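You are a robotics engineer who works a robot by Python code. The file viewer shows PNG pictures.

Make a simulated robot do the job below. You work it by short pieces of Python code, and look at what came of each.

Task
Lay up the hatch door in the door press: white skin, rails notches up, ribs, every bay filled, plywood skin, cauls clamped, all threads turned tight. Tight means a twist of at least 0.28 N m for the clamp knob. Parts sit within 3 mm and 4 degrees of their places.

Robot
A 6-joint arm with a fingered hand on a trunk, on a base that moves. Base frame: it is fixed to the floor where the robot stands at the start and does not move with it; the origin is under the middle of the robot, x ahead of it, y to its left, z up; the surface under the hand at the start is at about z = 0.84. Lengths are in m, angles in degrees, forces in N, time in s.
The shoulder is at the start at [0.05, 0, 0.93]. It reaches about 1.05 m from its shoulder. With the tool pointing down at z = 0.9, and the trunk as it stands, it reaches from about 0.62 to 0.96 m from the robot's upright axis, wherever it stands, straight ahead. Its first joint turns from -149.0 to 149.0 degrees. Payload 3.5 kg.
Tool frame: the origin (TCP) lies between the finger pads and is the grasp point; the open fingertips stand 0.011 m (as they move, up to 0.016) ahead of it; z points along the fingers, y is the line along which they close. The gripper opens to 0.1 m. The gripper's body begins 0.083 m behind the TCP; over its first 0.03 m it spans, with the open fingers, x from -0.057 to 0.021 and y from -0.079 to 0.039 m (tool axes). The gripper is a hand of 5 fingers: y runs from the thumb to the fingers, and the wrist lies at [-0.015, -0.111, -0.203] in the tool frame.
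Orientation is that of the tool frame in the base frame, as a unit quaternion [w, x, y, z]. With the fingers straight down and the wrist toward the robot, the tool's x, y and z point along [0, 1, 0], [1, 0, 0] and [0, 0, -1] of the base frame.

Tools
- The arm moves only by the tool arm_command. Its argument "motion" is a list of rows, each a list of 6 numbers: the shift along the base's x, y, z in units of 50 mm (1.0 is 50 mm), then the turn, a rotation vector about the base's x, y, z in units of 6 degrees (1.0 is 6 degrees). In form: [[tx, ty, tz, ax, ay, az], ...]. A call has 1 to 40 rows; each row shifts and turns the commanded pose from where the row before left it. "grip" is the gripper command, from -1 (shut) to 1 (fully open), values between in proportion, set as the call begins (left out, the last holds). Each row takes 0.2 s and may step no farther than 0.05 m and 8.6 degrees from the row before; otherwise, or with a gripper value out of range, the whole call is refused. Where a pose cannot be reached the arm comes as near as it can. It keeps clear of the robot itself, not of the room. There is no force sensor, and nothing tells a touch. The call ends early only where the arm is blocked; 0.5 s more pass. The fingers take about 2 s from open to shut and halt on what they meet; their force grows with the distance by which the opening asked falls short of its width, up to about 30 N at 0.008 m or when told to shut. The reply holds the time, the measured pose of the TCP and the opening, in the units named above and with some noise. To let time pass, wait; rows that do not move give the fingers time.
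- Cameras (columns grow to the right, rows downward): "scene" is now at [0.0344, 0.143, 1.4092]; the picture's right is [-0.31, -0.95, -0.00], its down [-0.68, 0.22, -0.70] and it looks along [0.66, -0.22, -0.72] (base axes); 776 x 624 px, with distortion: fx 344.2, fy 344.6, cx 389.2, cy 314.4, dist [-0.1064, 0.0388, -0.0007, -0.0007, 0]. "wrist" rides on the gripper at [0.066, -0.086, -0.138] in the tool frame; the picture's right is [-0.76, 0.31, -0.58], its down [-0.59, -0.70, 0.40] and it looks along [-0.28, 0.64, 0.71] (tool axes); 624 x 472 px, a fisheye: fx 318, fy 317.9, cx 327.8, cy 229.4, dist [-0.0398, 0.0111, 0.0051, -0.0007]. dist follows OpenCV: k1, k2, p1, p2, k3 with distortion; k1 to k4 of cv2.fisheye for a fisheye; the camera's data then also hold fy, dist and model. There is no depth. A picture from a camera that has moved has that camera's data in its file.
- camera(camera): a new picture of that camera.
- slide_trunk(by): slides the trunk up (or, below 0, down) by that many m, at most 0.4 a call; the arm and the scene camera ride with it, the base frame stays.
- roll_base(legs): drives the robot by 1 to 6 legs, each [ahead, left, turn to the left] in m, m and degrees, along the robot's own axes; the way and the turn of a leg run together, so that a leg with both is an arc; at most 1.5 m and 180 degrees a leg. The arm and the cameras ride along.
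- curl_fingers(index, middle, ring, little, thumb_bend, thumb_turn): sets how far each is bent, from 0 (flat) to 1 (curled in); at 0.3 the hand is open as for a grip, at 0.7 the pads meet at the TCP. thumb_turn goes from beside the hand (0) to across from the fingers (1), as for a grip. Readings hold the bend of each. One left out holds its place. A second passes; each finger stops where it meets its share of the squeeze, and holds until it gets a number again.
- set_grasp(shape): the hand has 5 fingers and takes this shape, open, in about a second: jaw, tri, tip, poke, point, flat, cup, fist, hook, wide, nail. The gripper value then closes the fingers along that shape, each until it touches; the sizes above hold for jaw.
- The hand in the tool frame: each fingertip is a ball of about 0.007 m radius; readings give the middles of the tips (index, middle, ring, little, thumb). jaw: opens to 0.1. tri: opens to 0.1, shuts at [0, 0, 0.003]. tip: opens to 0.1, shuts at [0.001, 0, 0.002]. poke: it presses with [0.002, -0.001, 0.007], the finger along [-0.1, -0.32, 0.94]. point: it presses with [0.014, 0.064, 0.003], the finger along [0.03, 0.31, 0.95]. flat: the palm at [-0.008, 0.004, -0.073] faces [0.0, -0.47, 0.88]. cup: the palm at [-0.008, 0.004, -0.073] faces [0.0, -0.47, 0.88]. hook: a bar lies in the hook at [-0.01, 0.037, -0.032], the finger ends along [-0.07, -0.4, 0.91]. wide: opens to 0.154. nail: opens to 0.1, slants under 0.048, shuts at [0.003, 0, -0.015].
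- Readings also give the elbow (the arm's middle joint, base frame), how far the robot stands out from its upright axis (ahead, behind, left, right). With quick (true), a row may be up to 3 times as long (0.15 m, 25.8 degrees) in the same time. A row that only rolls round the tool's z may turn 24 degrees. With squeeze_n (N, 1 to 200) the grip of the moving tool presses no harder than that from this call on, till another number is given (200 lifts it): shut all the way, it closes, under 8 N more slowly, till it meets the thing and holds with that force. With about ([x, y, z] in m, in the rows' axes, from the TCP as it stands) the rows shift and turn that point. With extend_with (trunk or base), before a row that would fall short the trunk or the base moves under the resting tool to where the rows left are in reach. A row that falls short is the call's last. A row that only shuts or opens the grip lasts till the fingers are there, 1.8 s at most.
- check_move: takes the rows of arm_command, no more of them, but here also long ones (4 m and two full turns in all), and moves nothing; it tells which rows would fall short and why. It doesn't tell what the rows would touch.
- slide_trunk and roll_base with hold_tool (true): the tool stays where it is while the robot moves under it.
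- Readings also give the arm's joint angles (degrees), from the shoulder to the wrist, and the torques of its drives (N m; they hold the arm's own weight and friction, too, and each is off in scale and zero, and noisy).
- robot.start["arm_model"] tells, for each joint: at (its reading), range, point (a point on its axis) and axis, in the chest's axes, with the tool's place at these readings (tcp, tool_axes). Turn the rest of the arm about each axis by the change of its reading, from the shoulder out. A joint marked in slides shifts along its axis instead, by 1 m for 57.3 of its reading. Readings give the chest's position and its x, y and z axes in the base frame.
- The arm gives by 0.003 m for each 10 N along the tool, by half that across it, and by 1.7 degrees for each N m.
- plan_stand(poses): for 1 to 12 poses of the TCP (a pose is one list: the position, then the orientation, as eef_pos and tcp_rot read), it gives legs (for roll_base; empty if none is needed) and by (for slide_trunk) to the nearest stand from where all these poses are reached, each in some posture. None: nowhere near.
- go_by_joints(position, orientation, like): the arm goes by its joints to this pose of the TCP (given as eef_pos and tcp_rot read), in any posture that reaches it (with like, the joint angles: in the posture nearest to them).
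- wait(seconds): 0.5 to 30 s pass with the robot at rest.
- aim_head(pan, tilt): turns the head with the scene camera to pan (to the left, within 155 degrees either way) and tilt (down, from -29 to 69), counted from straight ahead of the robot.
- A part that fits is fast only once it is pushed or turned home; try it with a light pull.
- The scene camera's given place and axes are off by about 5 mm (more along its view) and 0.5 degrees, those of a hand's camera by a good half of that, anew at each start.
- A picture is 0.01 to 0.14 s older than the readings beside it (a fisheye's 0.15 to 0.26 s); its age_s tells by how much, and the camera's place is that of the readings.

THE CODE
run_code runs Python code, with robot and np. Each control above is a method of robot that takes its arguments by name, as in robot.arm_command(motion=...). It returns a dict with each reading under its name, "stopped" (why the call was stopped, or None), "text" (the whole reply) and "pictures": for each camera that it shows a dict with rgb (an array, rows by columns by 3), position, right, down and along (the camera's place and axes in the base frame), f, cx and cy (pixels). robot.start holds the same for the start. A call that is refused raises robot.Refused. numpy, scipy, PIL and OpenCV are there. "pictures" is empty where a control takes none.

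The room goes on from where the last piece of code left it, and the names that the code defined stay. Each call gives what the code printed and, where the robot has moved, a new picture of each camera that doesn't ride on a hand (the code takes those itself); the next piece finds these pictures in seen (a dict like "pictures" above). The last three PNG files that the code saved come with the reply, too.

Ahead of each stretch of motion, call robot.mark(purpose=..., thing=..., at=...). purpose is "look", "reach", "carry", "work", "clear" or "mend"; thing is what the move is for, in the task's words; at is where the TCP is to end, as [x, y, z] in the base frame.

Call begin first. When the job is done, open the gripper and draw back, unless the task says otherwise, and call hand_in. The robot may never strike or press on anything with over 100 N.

Request:
begin()

```text
The code runs in /workdir/runs/start0.
time_s: 0.0
eef_pos: [0.486, -0.5636, 1.1587]
tcp_rot: [0.0, 0.707, 0.707, 0.0]
gripper_width: 0.0998
shape: jaw
bend: [0.3, 0.3, 0.3, 0.3, 0.3, 0.98]
fingertips: [[0.0064, 0.0549, 0.0004], [-0.0115, 0.0569, 0.0034], [-0.0285, 0.0571, 0.0003], [-0.0427, 0.0527, -0.0209], [-0.0001, -0.057, 0.0033]]
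joint angles: [60.6, 123.1, 0.0, 17.8, 32.3, -100.9, -48.0]
joint torques: [-1.03, 14.21, -0.82, 19.88, 0.56, 0.94, -0.11]
elbow: [0.3367, -0.5044, 1.3077]
trunk travel left (down, up): [-0.425, 0.285]
robot x, y, heading: [-0.0002, -0.0029, 0.1]
stands out: [0.558, 0.337, 0.31, 0.63]
chest position: [0.0002, -0.0012, 0.9292]
chest axes: [[1.0, 0.0, -0.0002], [0.0, 1.0, 0.0007], [0.0002, -0.0007, 1.0]]
head pan, tilt: [-18.2, 45.7]
at 0 s; pictures: scene
```

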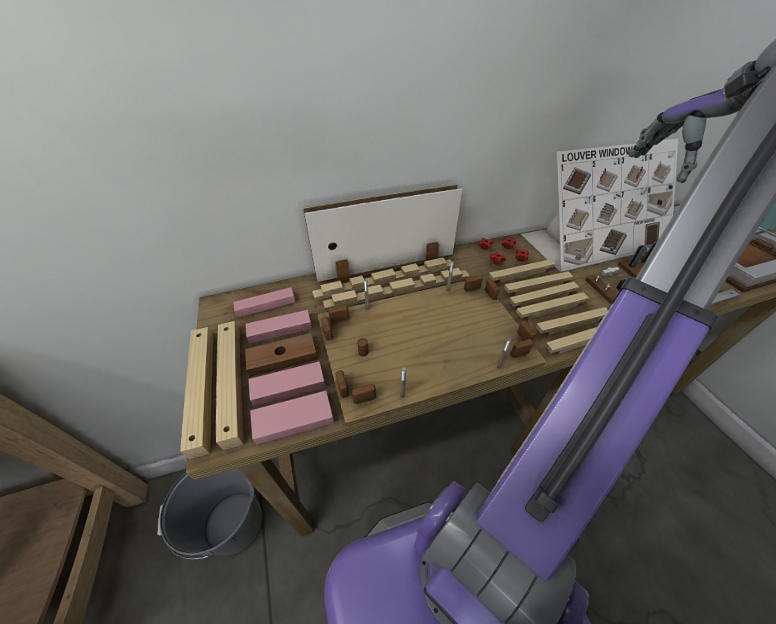

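```python
from PIL import Image
import json
print({k:v for k,v in robot.start.items() if k not in('pictures','text')})
p=robot.start['pictures']['scene']
print({k:v for k,v in p.items() if k!='rgb'})
im=Image.fromarray(p['rgb'])
im.crop((170,170,630,490)).resize((1840,1280),Image.LANCZOS).save('a.png')
im.crop((540,120,776,320)).resize((1416,1200),Image.LANCZOS).save('b.png')
print([m for m in dir(robot) if not m.startswith('_')])
```

```text
{'stopped': None, 'time_s': 0.0, 'eef_pos': [0.486, -0.5636, 1.1587], 'tcp_rot': [0.0, 0.707, 0.707, 0.0], 'gripper_width': 0.0998, 'shape': 'jaw', 'bend': [0.3, 0.3, 0.3, 0.3, 0.3, 0.98], 'fingertips': [[0.0064, 0.0549, 0.0004], [-0.0115, 0.0569, 0.0034], [-0.0285, 0.0571, 0.0003], [-0.0427, 0.0527, -0.0209], [-0.0001, -0.057, 0.0033]], 'joint angles': [60.6, 123.1, 0.0, 17.8, 32.3, -100.9, -48.0], 'joint torques': [-1.03, 14.21, -0.82, 19.88, 0.56, 0.94, -0.11], 'elbow': [0.3367, -0.5044, 1.3077], 'trunk travel left (down, up)': [-0.425, 0.285], 'robot x, y, heading': [-0.0002, -0.0029, 0.1], 'stands out': [0.558, 0.337, 0.31, 0.63], 'chest position': [0.0002, -0.0012, 0.9292], 'chest axes': [[1.0, 0.0, -0.0002], [0.0, 1.0, 0.0007], [0.0002, -0.0007, 1.0]], 'head pan, tilt': [-18.2, 45.7], 'arm_model': {'at': [60.58, 123.13, 0.0, 17.79, 32.26, -100.89, -47.98], 'range': [[-147.0, 147.0], [38.0, 138.0], [0.0, 0.0], [0.0, 19.0], [-164.0, 164.0], [-115.0, 115.0], [-172.0, 172.0]], 'point': [[0.0498, 0.0006, -0.1297], [0.0498, 0.0007, 0.0003], [0.1978, -0.2618, 0.1973], [0.3337, -0.5028, 0.3781], [0.3337, -0.5028, 0.3781], [0.3748, -0.5757, 0.4328], [0.414, -0.5758, 0.3809]], 'axis': [[0.0002, -0.0007, -1.0], [-0.8711, -0.4911, 0.0001], [0.0, 0.0, 0.0], [0.4112, -0.7291, 0.5471], [0.4112, -0.7291, 0.5471], [-0.5932, -0.6697, -0.4467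], [0.6019, -0.0006, -0.7986]], 'slides': [False, False, False, True, False, False, False], 'tcp': [0.4861, -0.5609, 0.2299], 'tool_axes': [[0.0, 1.0, -0.0007], [1.0, 0.0, 0.0001], [0.0001, -0.0007, -1.0]]}}
{'position': array([0.0344, 0.143 , 1.4092]), 'right': array([-3.127e-01, -9.498e-01, -6.000e-04]), 'down': array([-0.6796,  0.2242, -0.6985]), 'along': array([ 0.6636, -0.218 , -0.7156]), 'f': 344.2, 'cx': 389.2, 'cy': 314.4, 'fy': 344.6, 'dist': array([-0.1064,  0.0388, -0.0007, -0.0007,  0.    ]), 'model': 'radial', 'age_s': 0.023}
['Refused', 'start']
at 0 s; pictures: a.png, b.png
```

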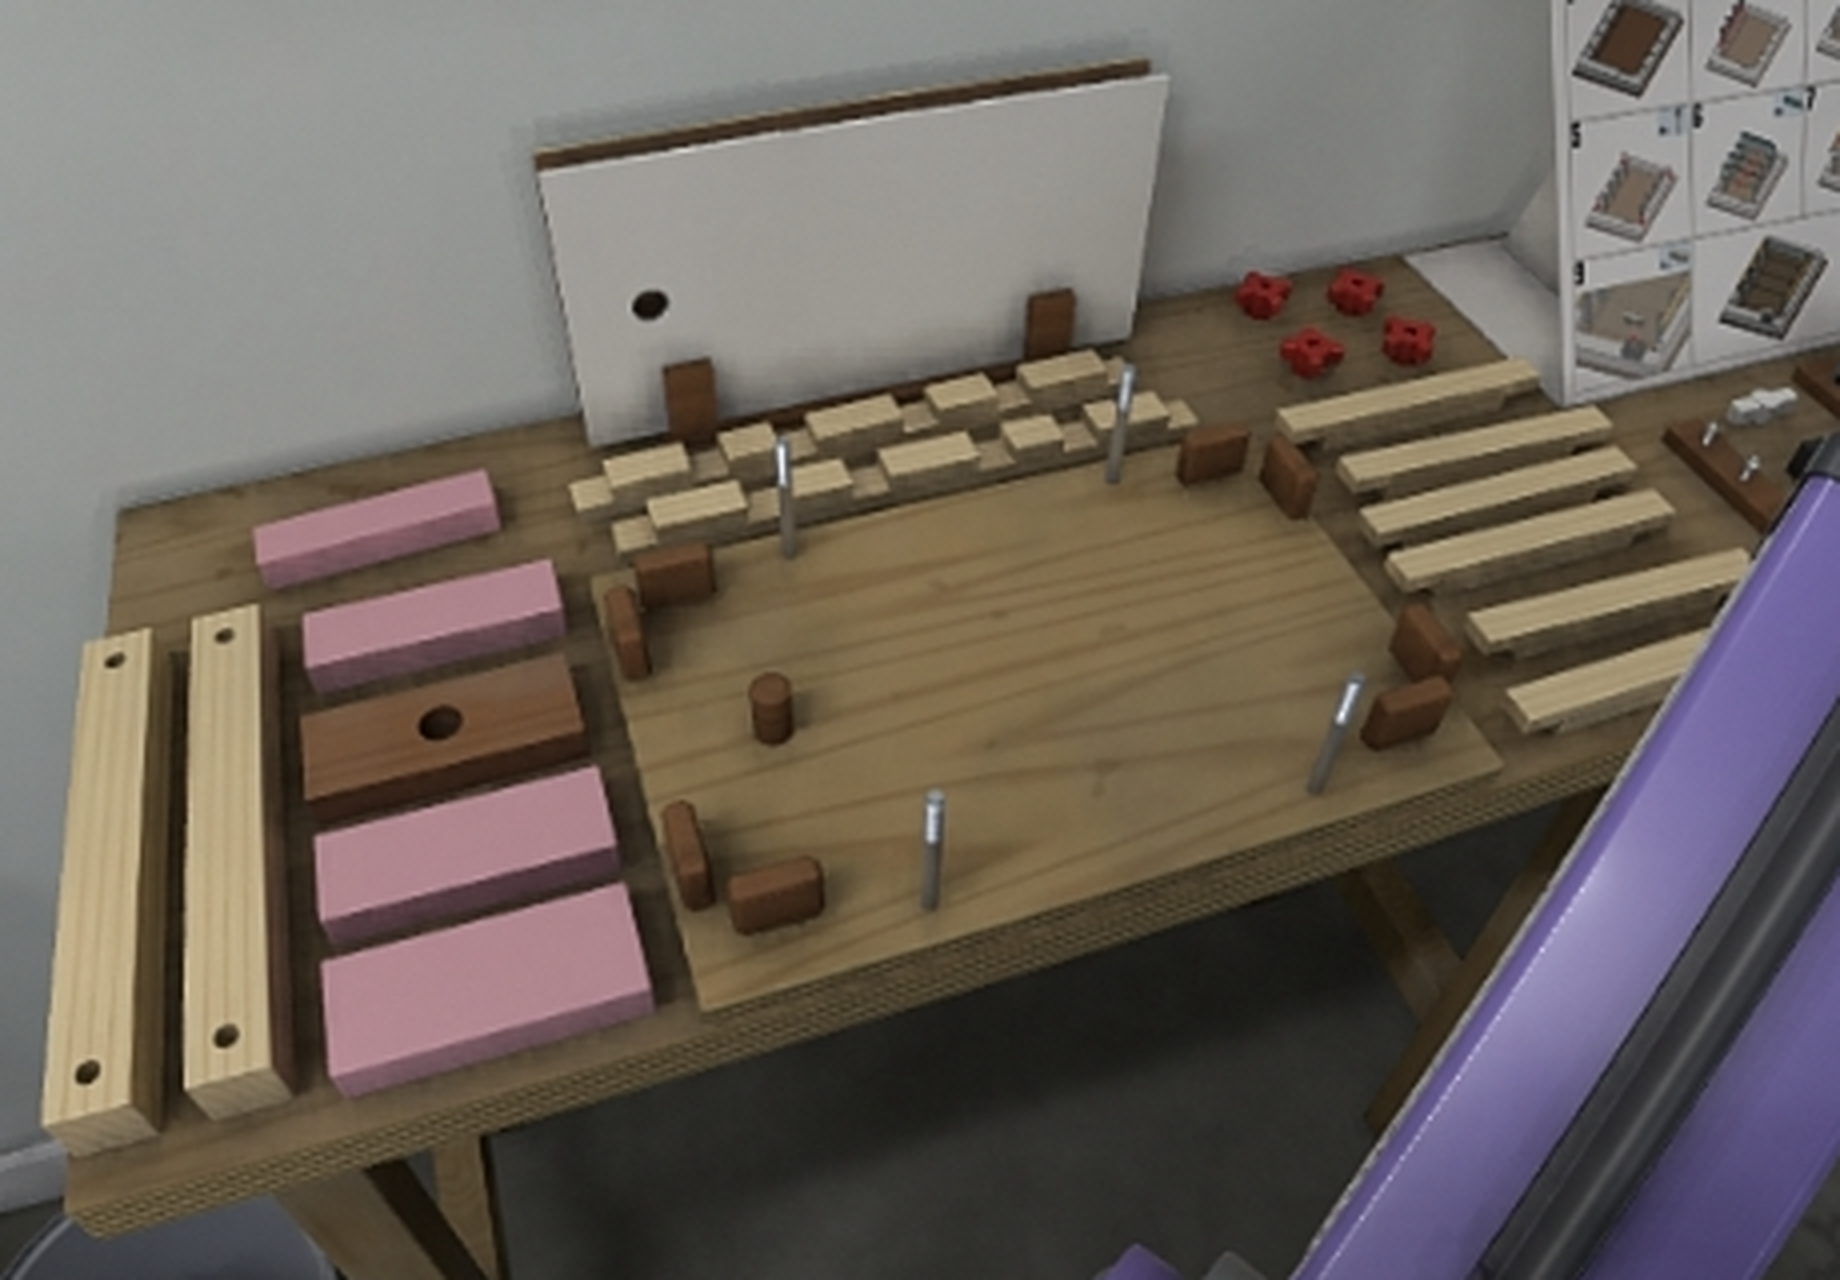

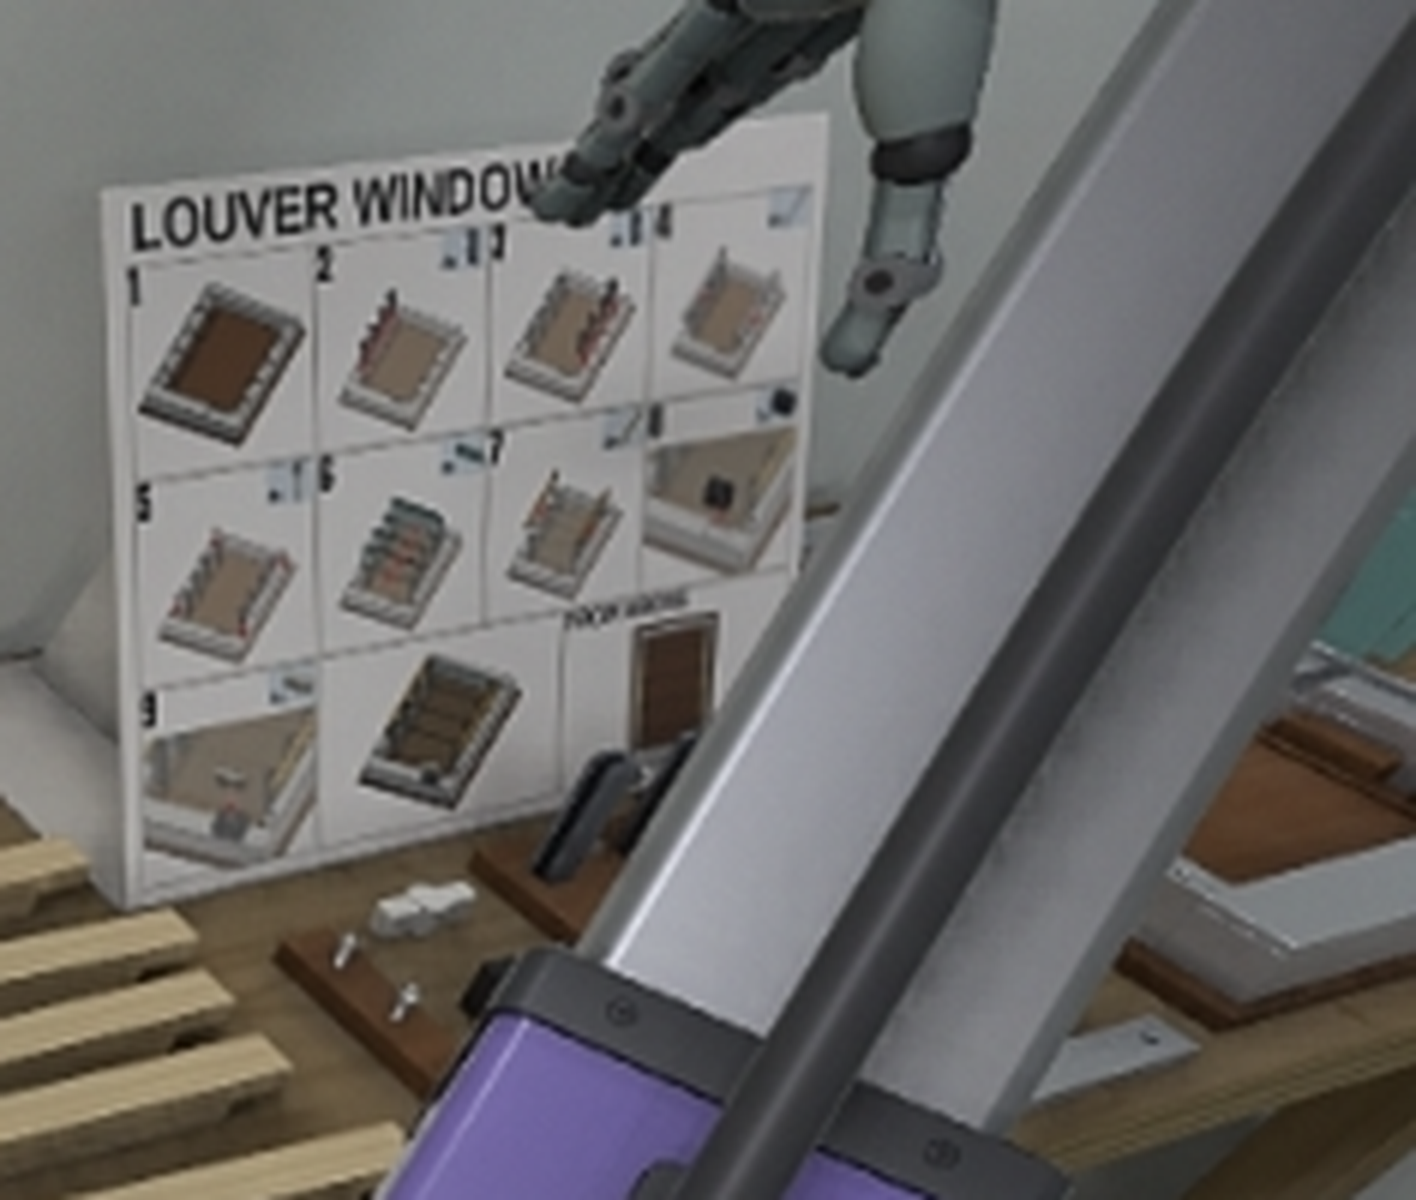

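```python
import cv2, time
from scipy.spatial.transform import Rotation as Rot
np.set_printoptions(precision=4,suppress=True,linewidth=160)
def KD(p):
    K=np.array([[p['f'],0,p['cx']],[0,p.get('fy',p['f']),p['cy']],[0,0,1.]])
    return K,np.array(p['dist'],float)
def Rc(p):
    M=np.array([p['right'],p['down'],p['along']],float)
    u,s,vt=np.linalg.svd(M); return u@vt
def isfish(p): return 'fish' in p['model']
def proj(p,X):
    X=np.asarray(X,float); sh=X.shape[:-1]
    c=(X.reshape(-1,3)-p['position'])@Rc(p).T
    K,D=KD(p)
    if isfish(p):
        r=np.hypot(c[:,0],c[:,1]); th=np.arctan2(r,c[:,2])
        td=th*(1+D[0]*th**2+D[1]*th**4+D[2]*th**6+D[3]*th**8)
        s=td/np.maximum(r,1e-12); x=c[:,0]*s; y=c[:,1]*s
    else:
        z=np.maximum(c[:,2],1e-6)
        a=c[:,0]/z; b=c[:,1]/z; r2=a*a+b*b
        k=1+D[0]*r2+D[1]*r2**2+D[4]*r2**3
        x=a*k+2*D[2]*a*b+D[3]*(r2+2*a*a); y=b*k+D[2]*(r2+2*b*b)+2*D[3]*a*b
    return np.stack([K[0,0]*x+K[0,2],K[1,1]*y+K[1,2]],-1).reshape(sh+(2,))
def ray(p,uv):
    uv=np.asarray(uv,float); sh=uv.shape[:-1]; uv=uv.reshape(-1,2)
    K,D=KD(p)
    xd=(uv[:,0]-K[0,2])/K[0,0]; yd=(uv[:,1]-K[1,2])/K[1,1]
    if isfish(p):
        td=np.hypot(xd,yd); th=td.copy()
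        for i in range(30): th=td/(1+D[0]*th**2+D[1]*th**4+D[2]*th**6+D[3]*th**8)
        s=np.sin(th)/np.maximum(td,1e-12); c=np.stack([xd*s,yd*s,np.cos(th)],-1)
    else:
        a,b=xd.copy(),yd.copy()
        for i in range(50):
            r2=a*a+b*b; k=1+D[0]*r2+D[1]*r2**2+D[4]*r2**3
            a,b=(xd-2*D[2]*a*b-D[3]*(r2+2*a*a))/k,(yd-D[2]*(r2+2*b*b)-2*D[3]*a*b)/k
        c=np.stack([a,b,np.ones_like(a)],-1); c/=np.linalg.norm(c,axis=1)[:,None]
    return (c@Rc(p)).reshape(sh+(3,))
def onz(p,uv,z):
    d=ray(p,uv); t=(z-p['position'][2])/d[...,2]
    return p['position']+d*t[...,None]
def shot(cam,n=6):
    ps=[robot.camera(camera=cam) for i in range(n)]
    P=[q['pictures'][cam] for q in ps]
    p=dict(P[-1]); p['rgb']=np.mean([q['rgb'].astype(np.float32) for q in P],0)
    for k in('position','right','down','along'): p[k]=np.mean([q[k] for q in P],0)
    p['eef']=np.mean([q['eef_pos'] for q in ps],0) if 'eef_pos' in ps[-1] else None
    p['reading']={k:v for k,v in ps[-1].items() if k not in('pictures',)}
    p['spread']=np.std([q['position'] for q in P],0)
    return p
def save(a,name): Image.fromarray(np.clip(a,0,255).astype(np.uint8)).save(name)
def ortho(p,z,xr,yr,res=0.001,grid=0.05,name=None,gain=1.0):
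    # picture: up=+x, left=+y
    xs=np.arange(xr[1],xr[0],-res); ys=np.arange(yr[1],yr[0],-res)
    X,Y=np.meshgrid(xs,ys,indexing='ij')
    uv=proj(p,np.stack([X,Y,np.full_like(X,z)],-1)).astype(np.float32)
    o=cv2.remap(p['rgb'].astype(np.float32),uv[...,0],uv[...,1],cv2.INTER_CUBIC)
    o=np.clip(o*gain,0,255).astype(np.uint8).copy()
    if grid:
        for x in np.arange(np.ceil(xr[0]/grid),xr[1]/grid)*grid:
            r=int(round((xr[1]-x)/res)); o[r:r+1,::4]=(0,255,255); cv2.putText(o,'%.3f'%x,(2,r-2),0,0.4,(255,255,0),1)
        for y in np.arange(np.ceil(yr[0]/grid),yr[1]/grid)*grid:
            c=int(round((yr[1]-y)/res)); o[::4,c:c+1]=(0,255,255); cv2.putText(o,'%.3f'%y,(c+2,12),0,0.4,(255,255,0),1)
    if name: save(o,name)
    return o
def crop(p,box,s,name=None,pts=None,gain=1.0,ticks=10,lines=None):
    x0,y0,x1,y1=box
    M=np.array([[s,0,-x0*s],[0,s,-y0*s]],float)
    o=cv2.warpAffine(p['rgb'].astype(np.float32),M,(int((x1-x0)*s),int((y1-y0)*s)),flags=cv2.INTER_CUBIC)
    o=np.clip(o*gain,0,255).astype(np.uint8).copy()
    if ticks:
        for x in range(int(np.ceil(x0/ticks))*ticks,int(x1),ticks):
            c=int((x-x0)*s); cv2.line(o,(c,0),(c,8),(255,255,0),1); cv2.putText(o,str(x),(c+2,20),0,0.4,(255,255,0),1)
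        for y in range(int(np.ceil(y0/ticks))*ticks,int(y1),ticks):
            c=int((y-y0)*s); cv2.line(o,(0,c),(8,c),(255,255,0),1); cv2.putText(o,str(y),(10,c+4),0,0.4,(255,255,0),1)
    if pts is not None:
        for q in proj(p,np.asarray(pts,float).reshape(-1,3)):
            cv2.circle(o,(int(round((q[0]-x0)*s)),int(round((q[1]-y0)*s))),2,(0,255,0),-1)
    if lines is not None:
        for a,b in lines:
            q=proj(p,np.linspace(a,b,12)); q=((q-[x0,y0])*s*16).round().astype(np.int32)
            cv2.polylines(o,[q],False,(0,255,0),1,cv2.LINE_AA,4)
    if name: save(o,name)
    return o
t=time.time()
S0=shot('scene',10); W0=shot('wrist',4)
print(time.time()-t, S0['spread'],S0['position'], S0['reading'])
print({k:v for k,v in W0.items() if k not in('rgb','reading')})
ortho(S0,0.84,(0.25,0.9),(-0.75,0.6),0.0008,name='a.png')
crop(W0,(0,0,624,472),2,'b.png',ticks=50)
```

```text
9.618281841278076 [0. 0. 0.] [0.0344 0.143  1.4092] {'stopped': None, 'text': 'taken', 'taken': ''}
{'position': array([ 0.3991, -0.4953,  1.2964]), 'right': array([ 0.3075, -0.757 ,  0.5765]), 'down': array([-0.7034, -0.5888, -0.398 ]), 'along': array([ 0.6408, -0.2832, -0.7135]), 'f': 318.0, 'cx': 327.8, 'cy': 229.4, 'fy': 317.9, 'dist': array([-0.0398,  0.0111,  0.0051, -0.0007]), 'model': 'fisheye', 'age_s': 0.216, 'eef': None, 'spread': array([0., 0., 0.])}
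at 0 s; pictures: a.png, b.png
```

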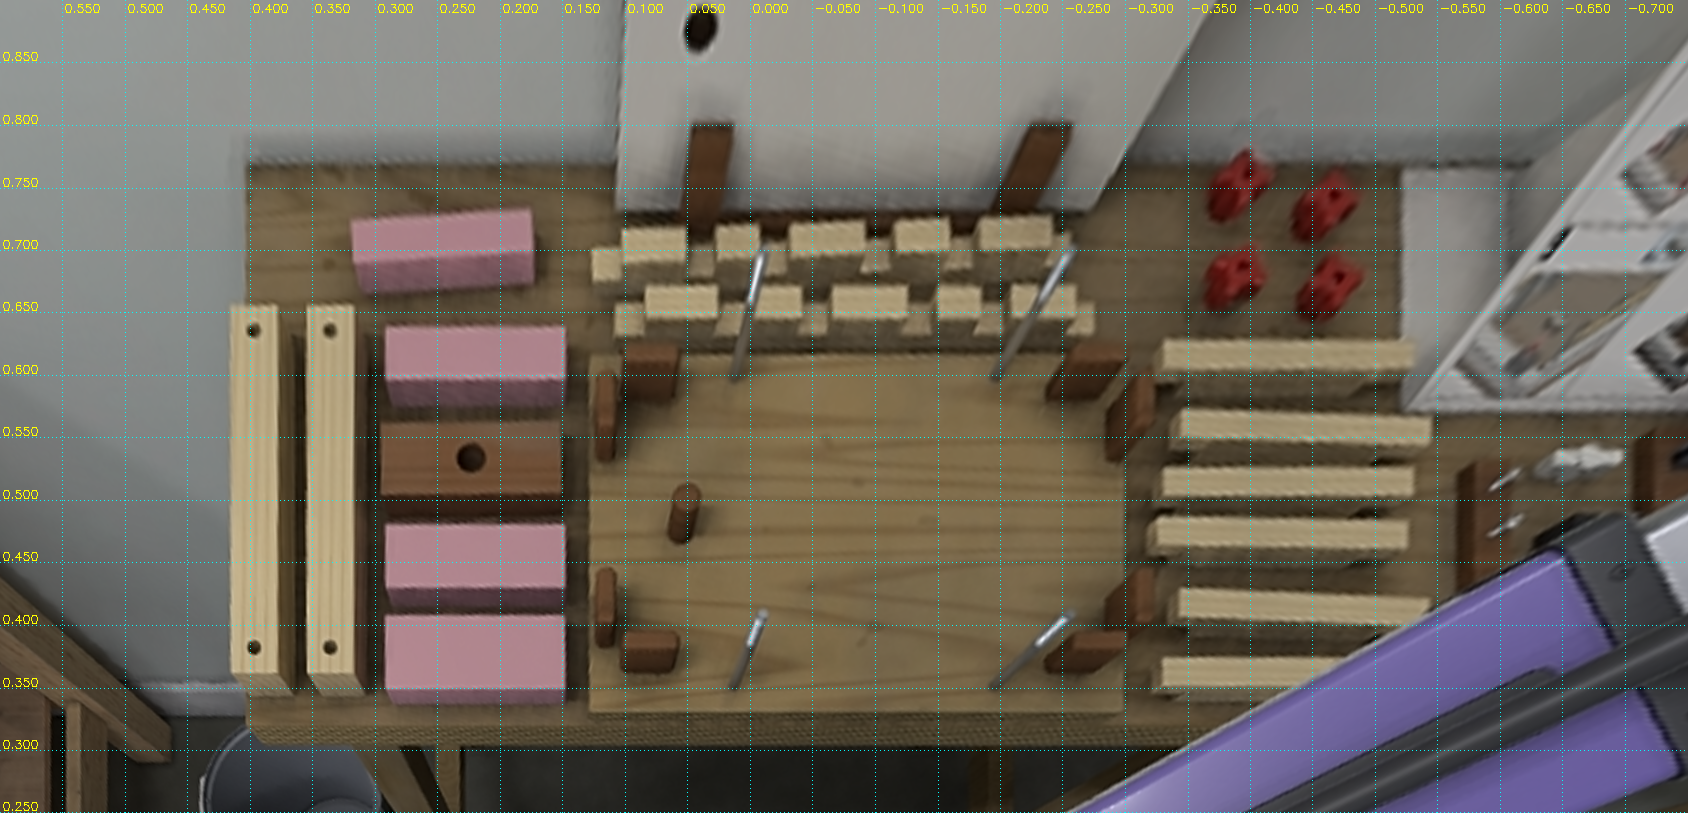

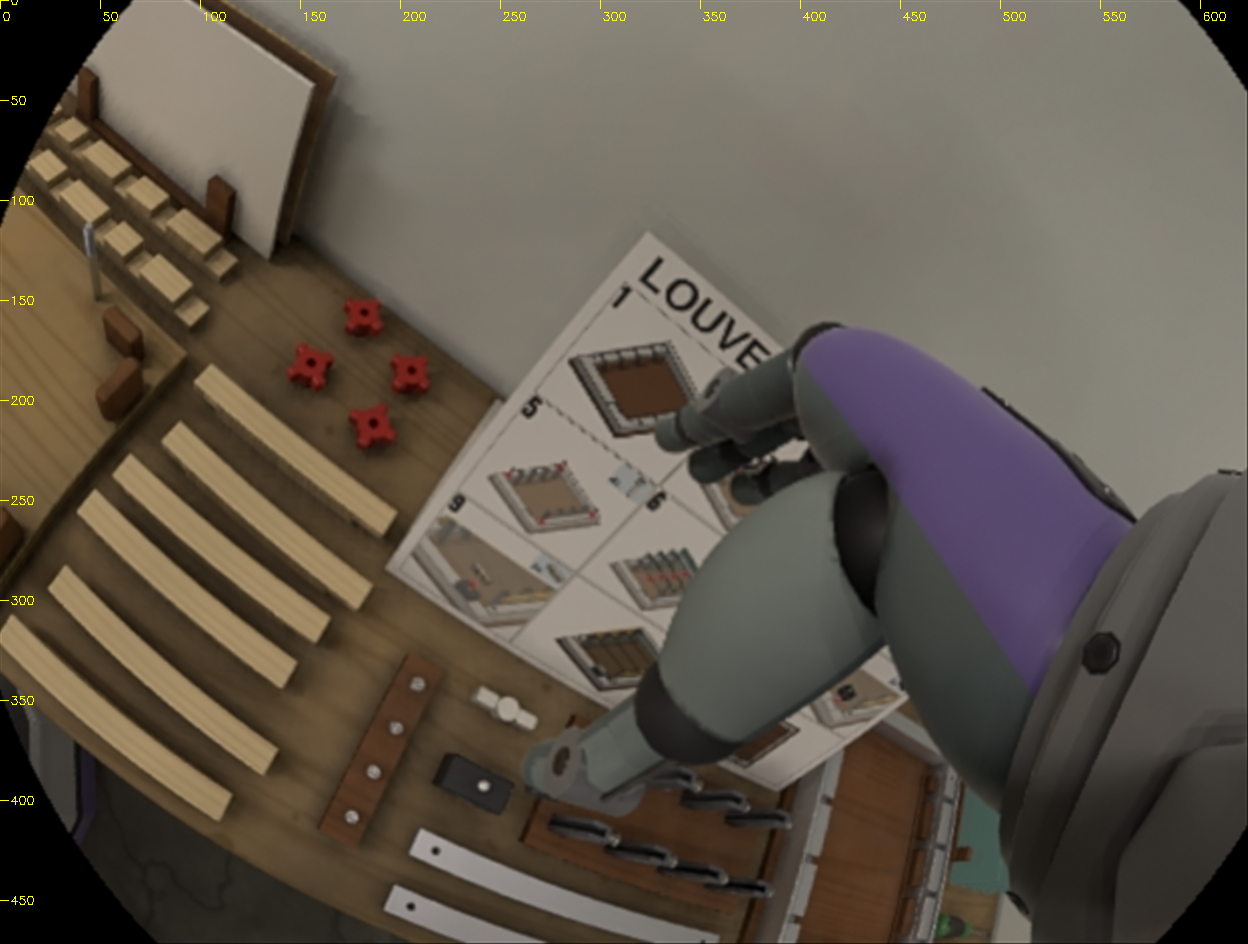

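```python
crop(S0,(295,175,480,325),8,'a.png')
crop(S0,(440,225,625,375),8,'b.png')
crop(W0,(0,0,230,230),6,'c.png',gain=1.4)
```

```text
at 0 s; pictures: a.png, b.png, c.png
```

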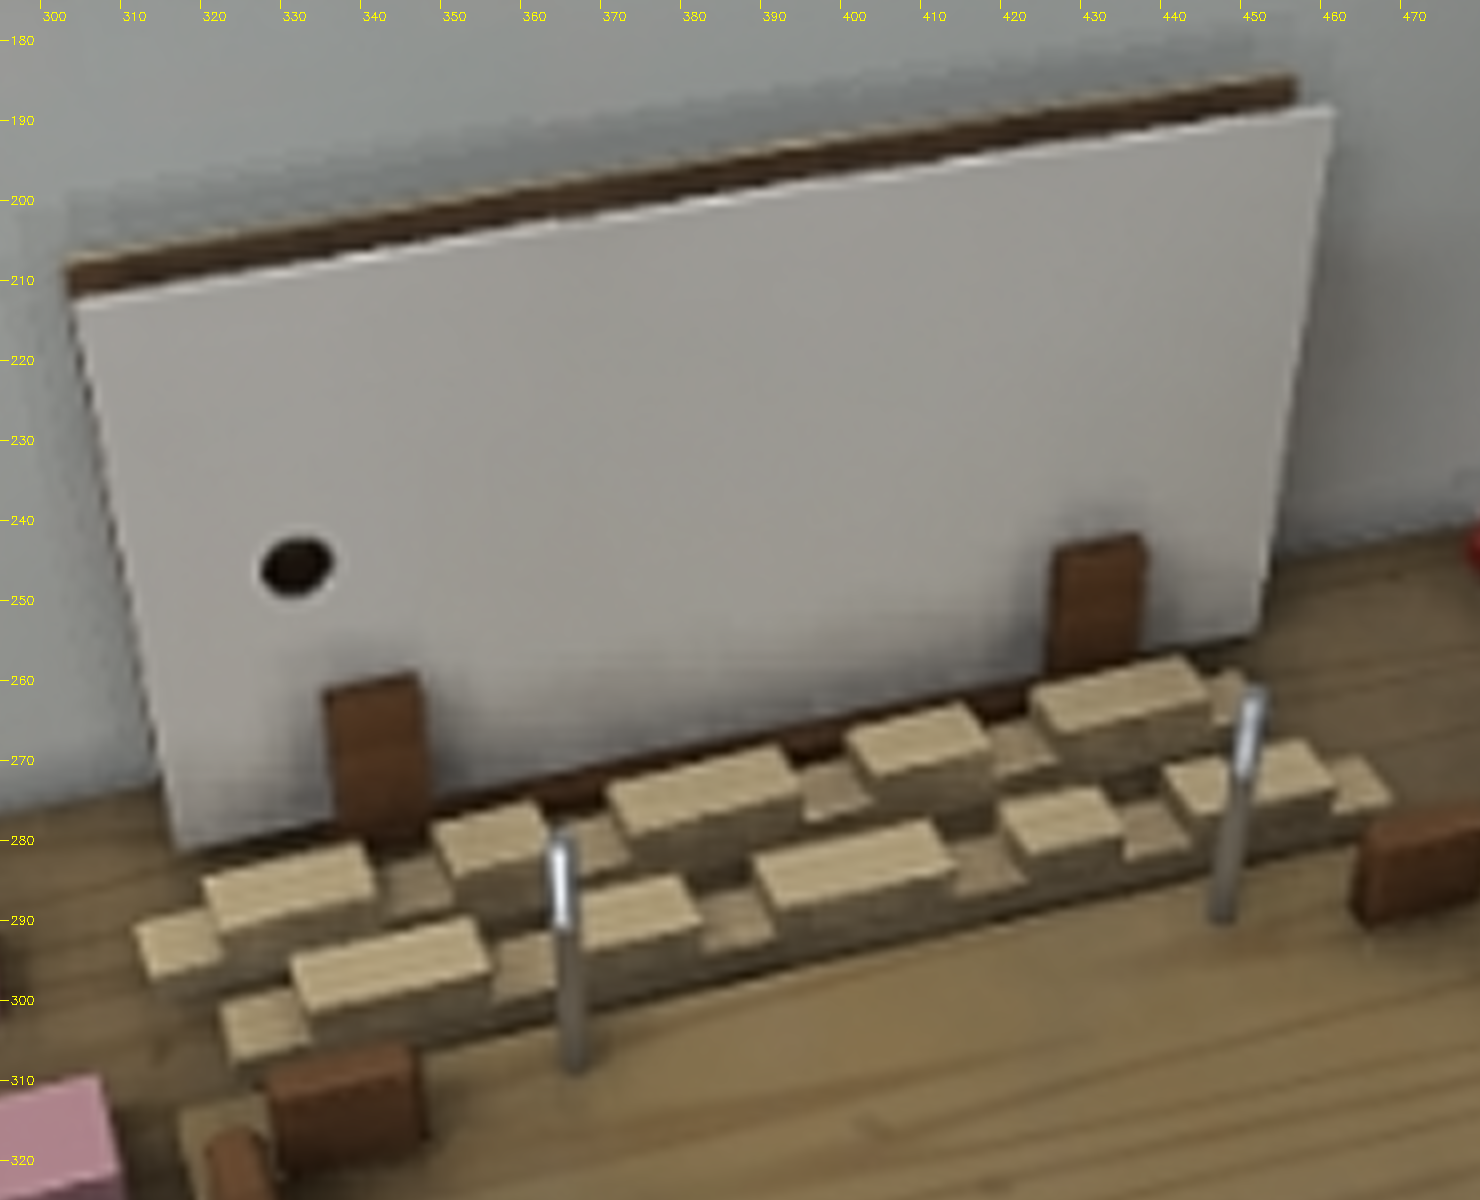

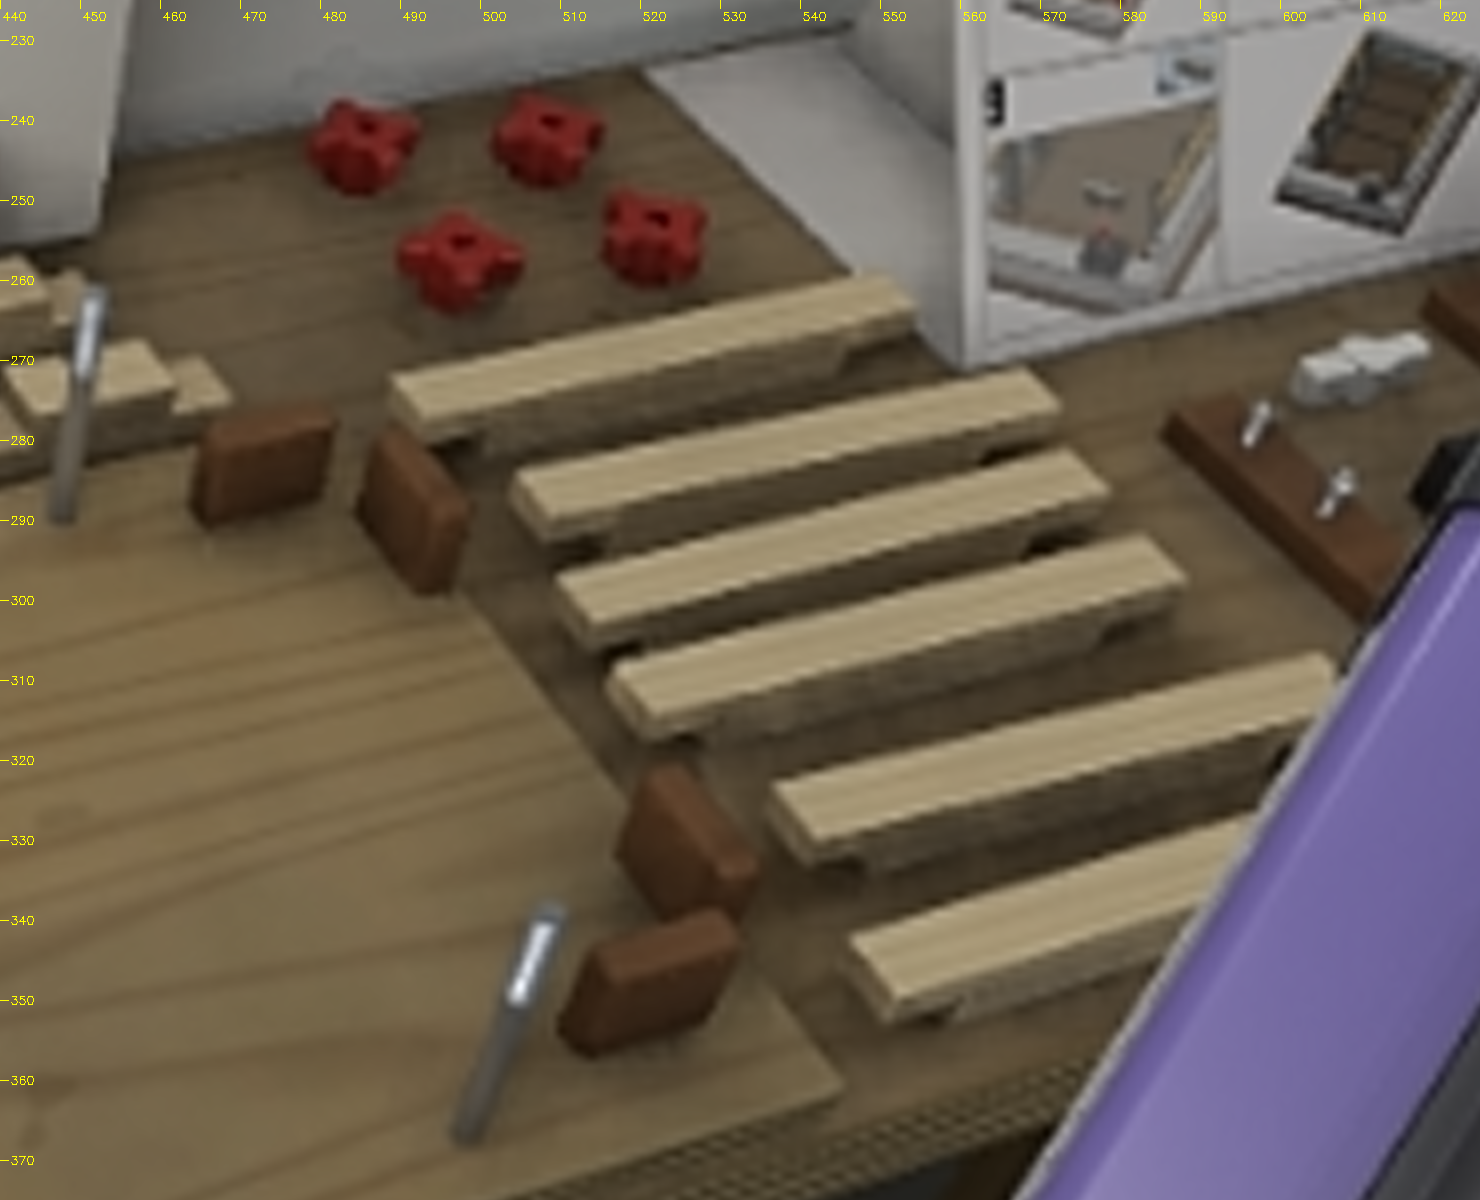

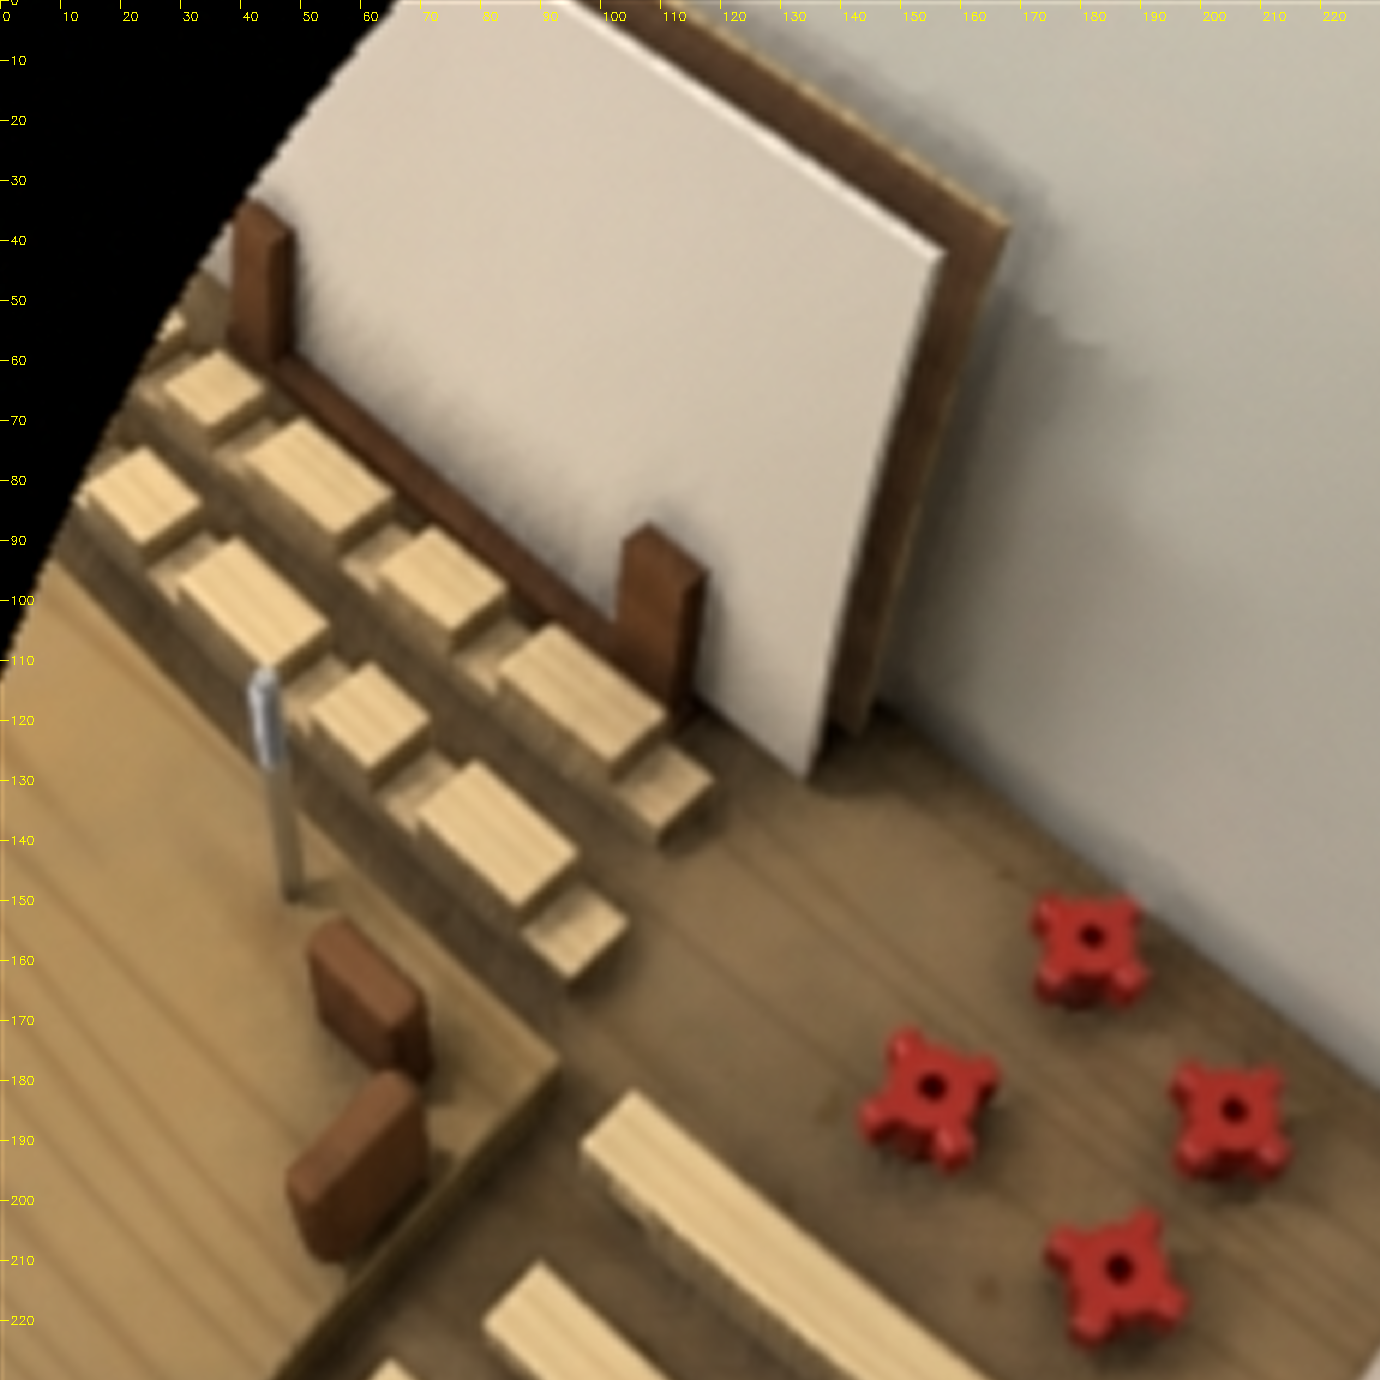

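```python
crop(S0,(175,280,345,480),7,'a.png')
crop(S0,(310,270,470,440),8,'b.png')
def tri(obs):
    A=np.zeros((3,3)); b=np.zeros(3)
    for p,uv in obs:
        d=ray(p,uv); M=np.eye(3)-np.outer(d,d); A+=M; b+=M@p['position']
    X=np.linalg.solve(A,b)
    return X,[np.round(proj(p,X)-uv,1) for p,uv in obs]
sa=lambda u,v:(295+u/8,175+v/8)
sb=lambda u,v:(440+u/8,225+v/8)
wc=lambda u,v:(u/6,v/6)
for n,a,b in [('white TR',sa(1334,109),wc(942,256)),('ply TR',sa(1296,76),wc(1008,232)),('white BR',sa(1259,631),wc(808,778)),
  ('knob1',sb(462,241),wc(932,1086)),('knob2',sb(367,124),wc(1091,936)),('knob3',sb(551,121),wc(1234,1109)),('knob4',sb(657,219),wc(1119,1267)),
  ('rod top',sb(93,293),wc(264,678)),('rod base',sb(61,517),wc(292,896)),
  ('rib c1',sb(390,376),wc(633,1091)),('rib c2',sb(421,421),wc(580,1145)),
  ('rail1 end',sb(232,400),wc(571,980)),('rail1 end2',sb(200,358),wc(627,921)),('rail1 top',sb(173,384),wc(523,903)),('rail1 top2',sb(141,339),wc(579,850)),
  ('rail2 top',sa(1213,701),wc(612,762)),('rail2 top2',sa(1183,657),wc(665,714)),('rackpost',sa(1145,540),wc(705,573))]:
    print(n,*tri([(S0,a),(W0,b)]))
```

```text
white TR [ 0.7142 -0.2642  1.0383] [array([0.6, 2.1]), array([ 1.7, -3.3])]
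ply TR [ 0.7384 -0.2641  1.0369] [array([0.7, 2.4]), array([ 2. , -3.7])]
white BR [ 0.7127 -0.2653  0.85  ] [array([0.9, 1.5]), array([ 0.9, -2.6])]
knob1 [ 0.6514 -0.3695  0.8655] [array([1.1, 1.6]), array([ 0.9, -3.2])]
knob2 [ 0.7207 -0.372   0.8668] [array([1. , 1.6]), array([ 1.1, -3.1])]
knob3 [ 0.7041 -0.4376  0.8666] [array([1. , 1.4]), array([ 0.9, -2.9])]
knob4 [ 0.6427 -0.4411  0.8664] [array([1. , 1.3]), array([ 0.7, -2.8])]
rod top [ 0.573  -0.1837  0.9418] [array([1.3, 2.1]), array([ 1.3, -3.8])]
rod base [ 0.5718 -0.1845  0.8593] [array([1.4, 2. ]), array([ 1. , -3.5])]
rib c1 [ 0.5946 -0.309   0.8659] [array([1.3, 1.7]), array([ 0.9, -3.5])]
rib c2 [ 0.5742 -0.3085  0.8643] [array([1.3, 1.5]), array([ 0.8, -3.3])]
rail1 end [ 0.613  -0.2649  0.8524] [array([1.3, 1.8]), array([ 1. , -3.4])]
rail1 end2 [ 0.6359 -0.2642  0.8534] [array([1. , 1.4]), array([ 0.8, -2.7])]
rail1 top [ 0.6143 -0.2422  0.8639] [array([1.2, 1.7]), array([ 1. , -3.1])]
rail1 top2 [ 0.6368 -0.2418  0.8651] [array([1.1, 1.7]), array([ 1., -3.])]
rail2 top [ 0.6655 -0.2243  0.8634] [array([1. , 1.7]), array([ 1. , -2.9])]
rail2 top2 [ 0.6879 -0.2235  0.8653] [array([1. , 1.7]), array([ 1. , -2.8])]
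rackpost [ 0.7074 -0.214   0.9013] [array([0.7, 1.5]), array([ 1. , -2.4])]
at 0 s; pictures: a.png, b.png
```

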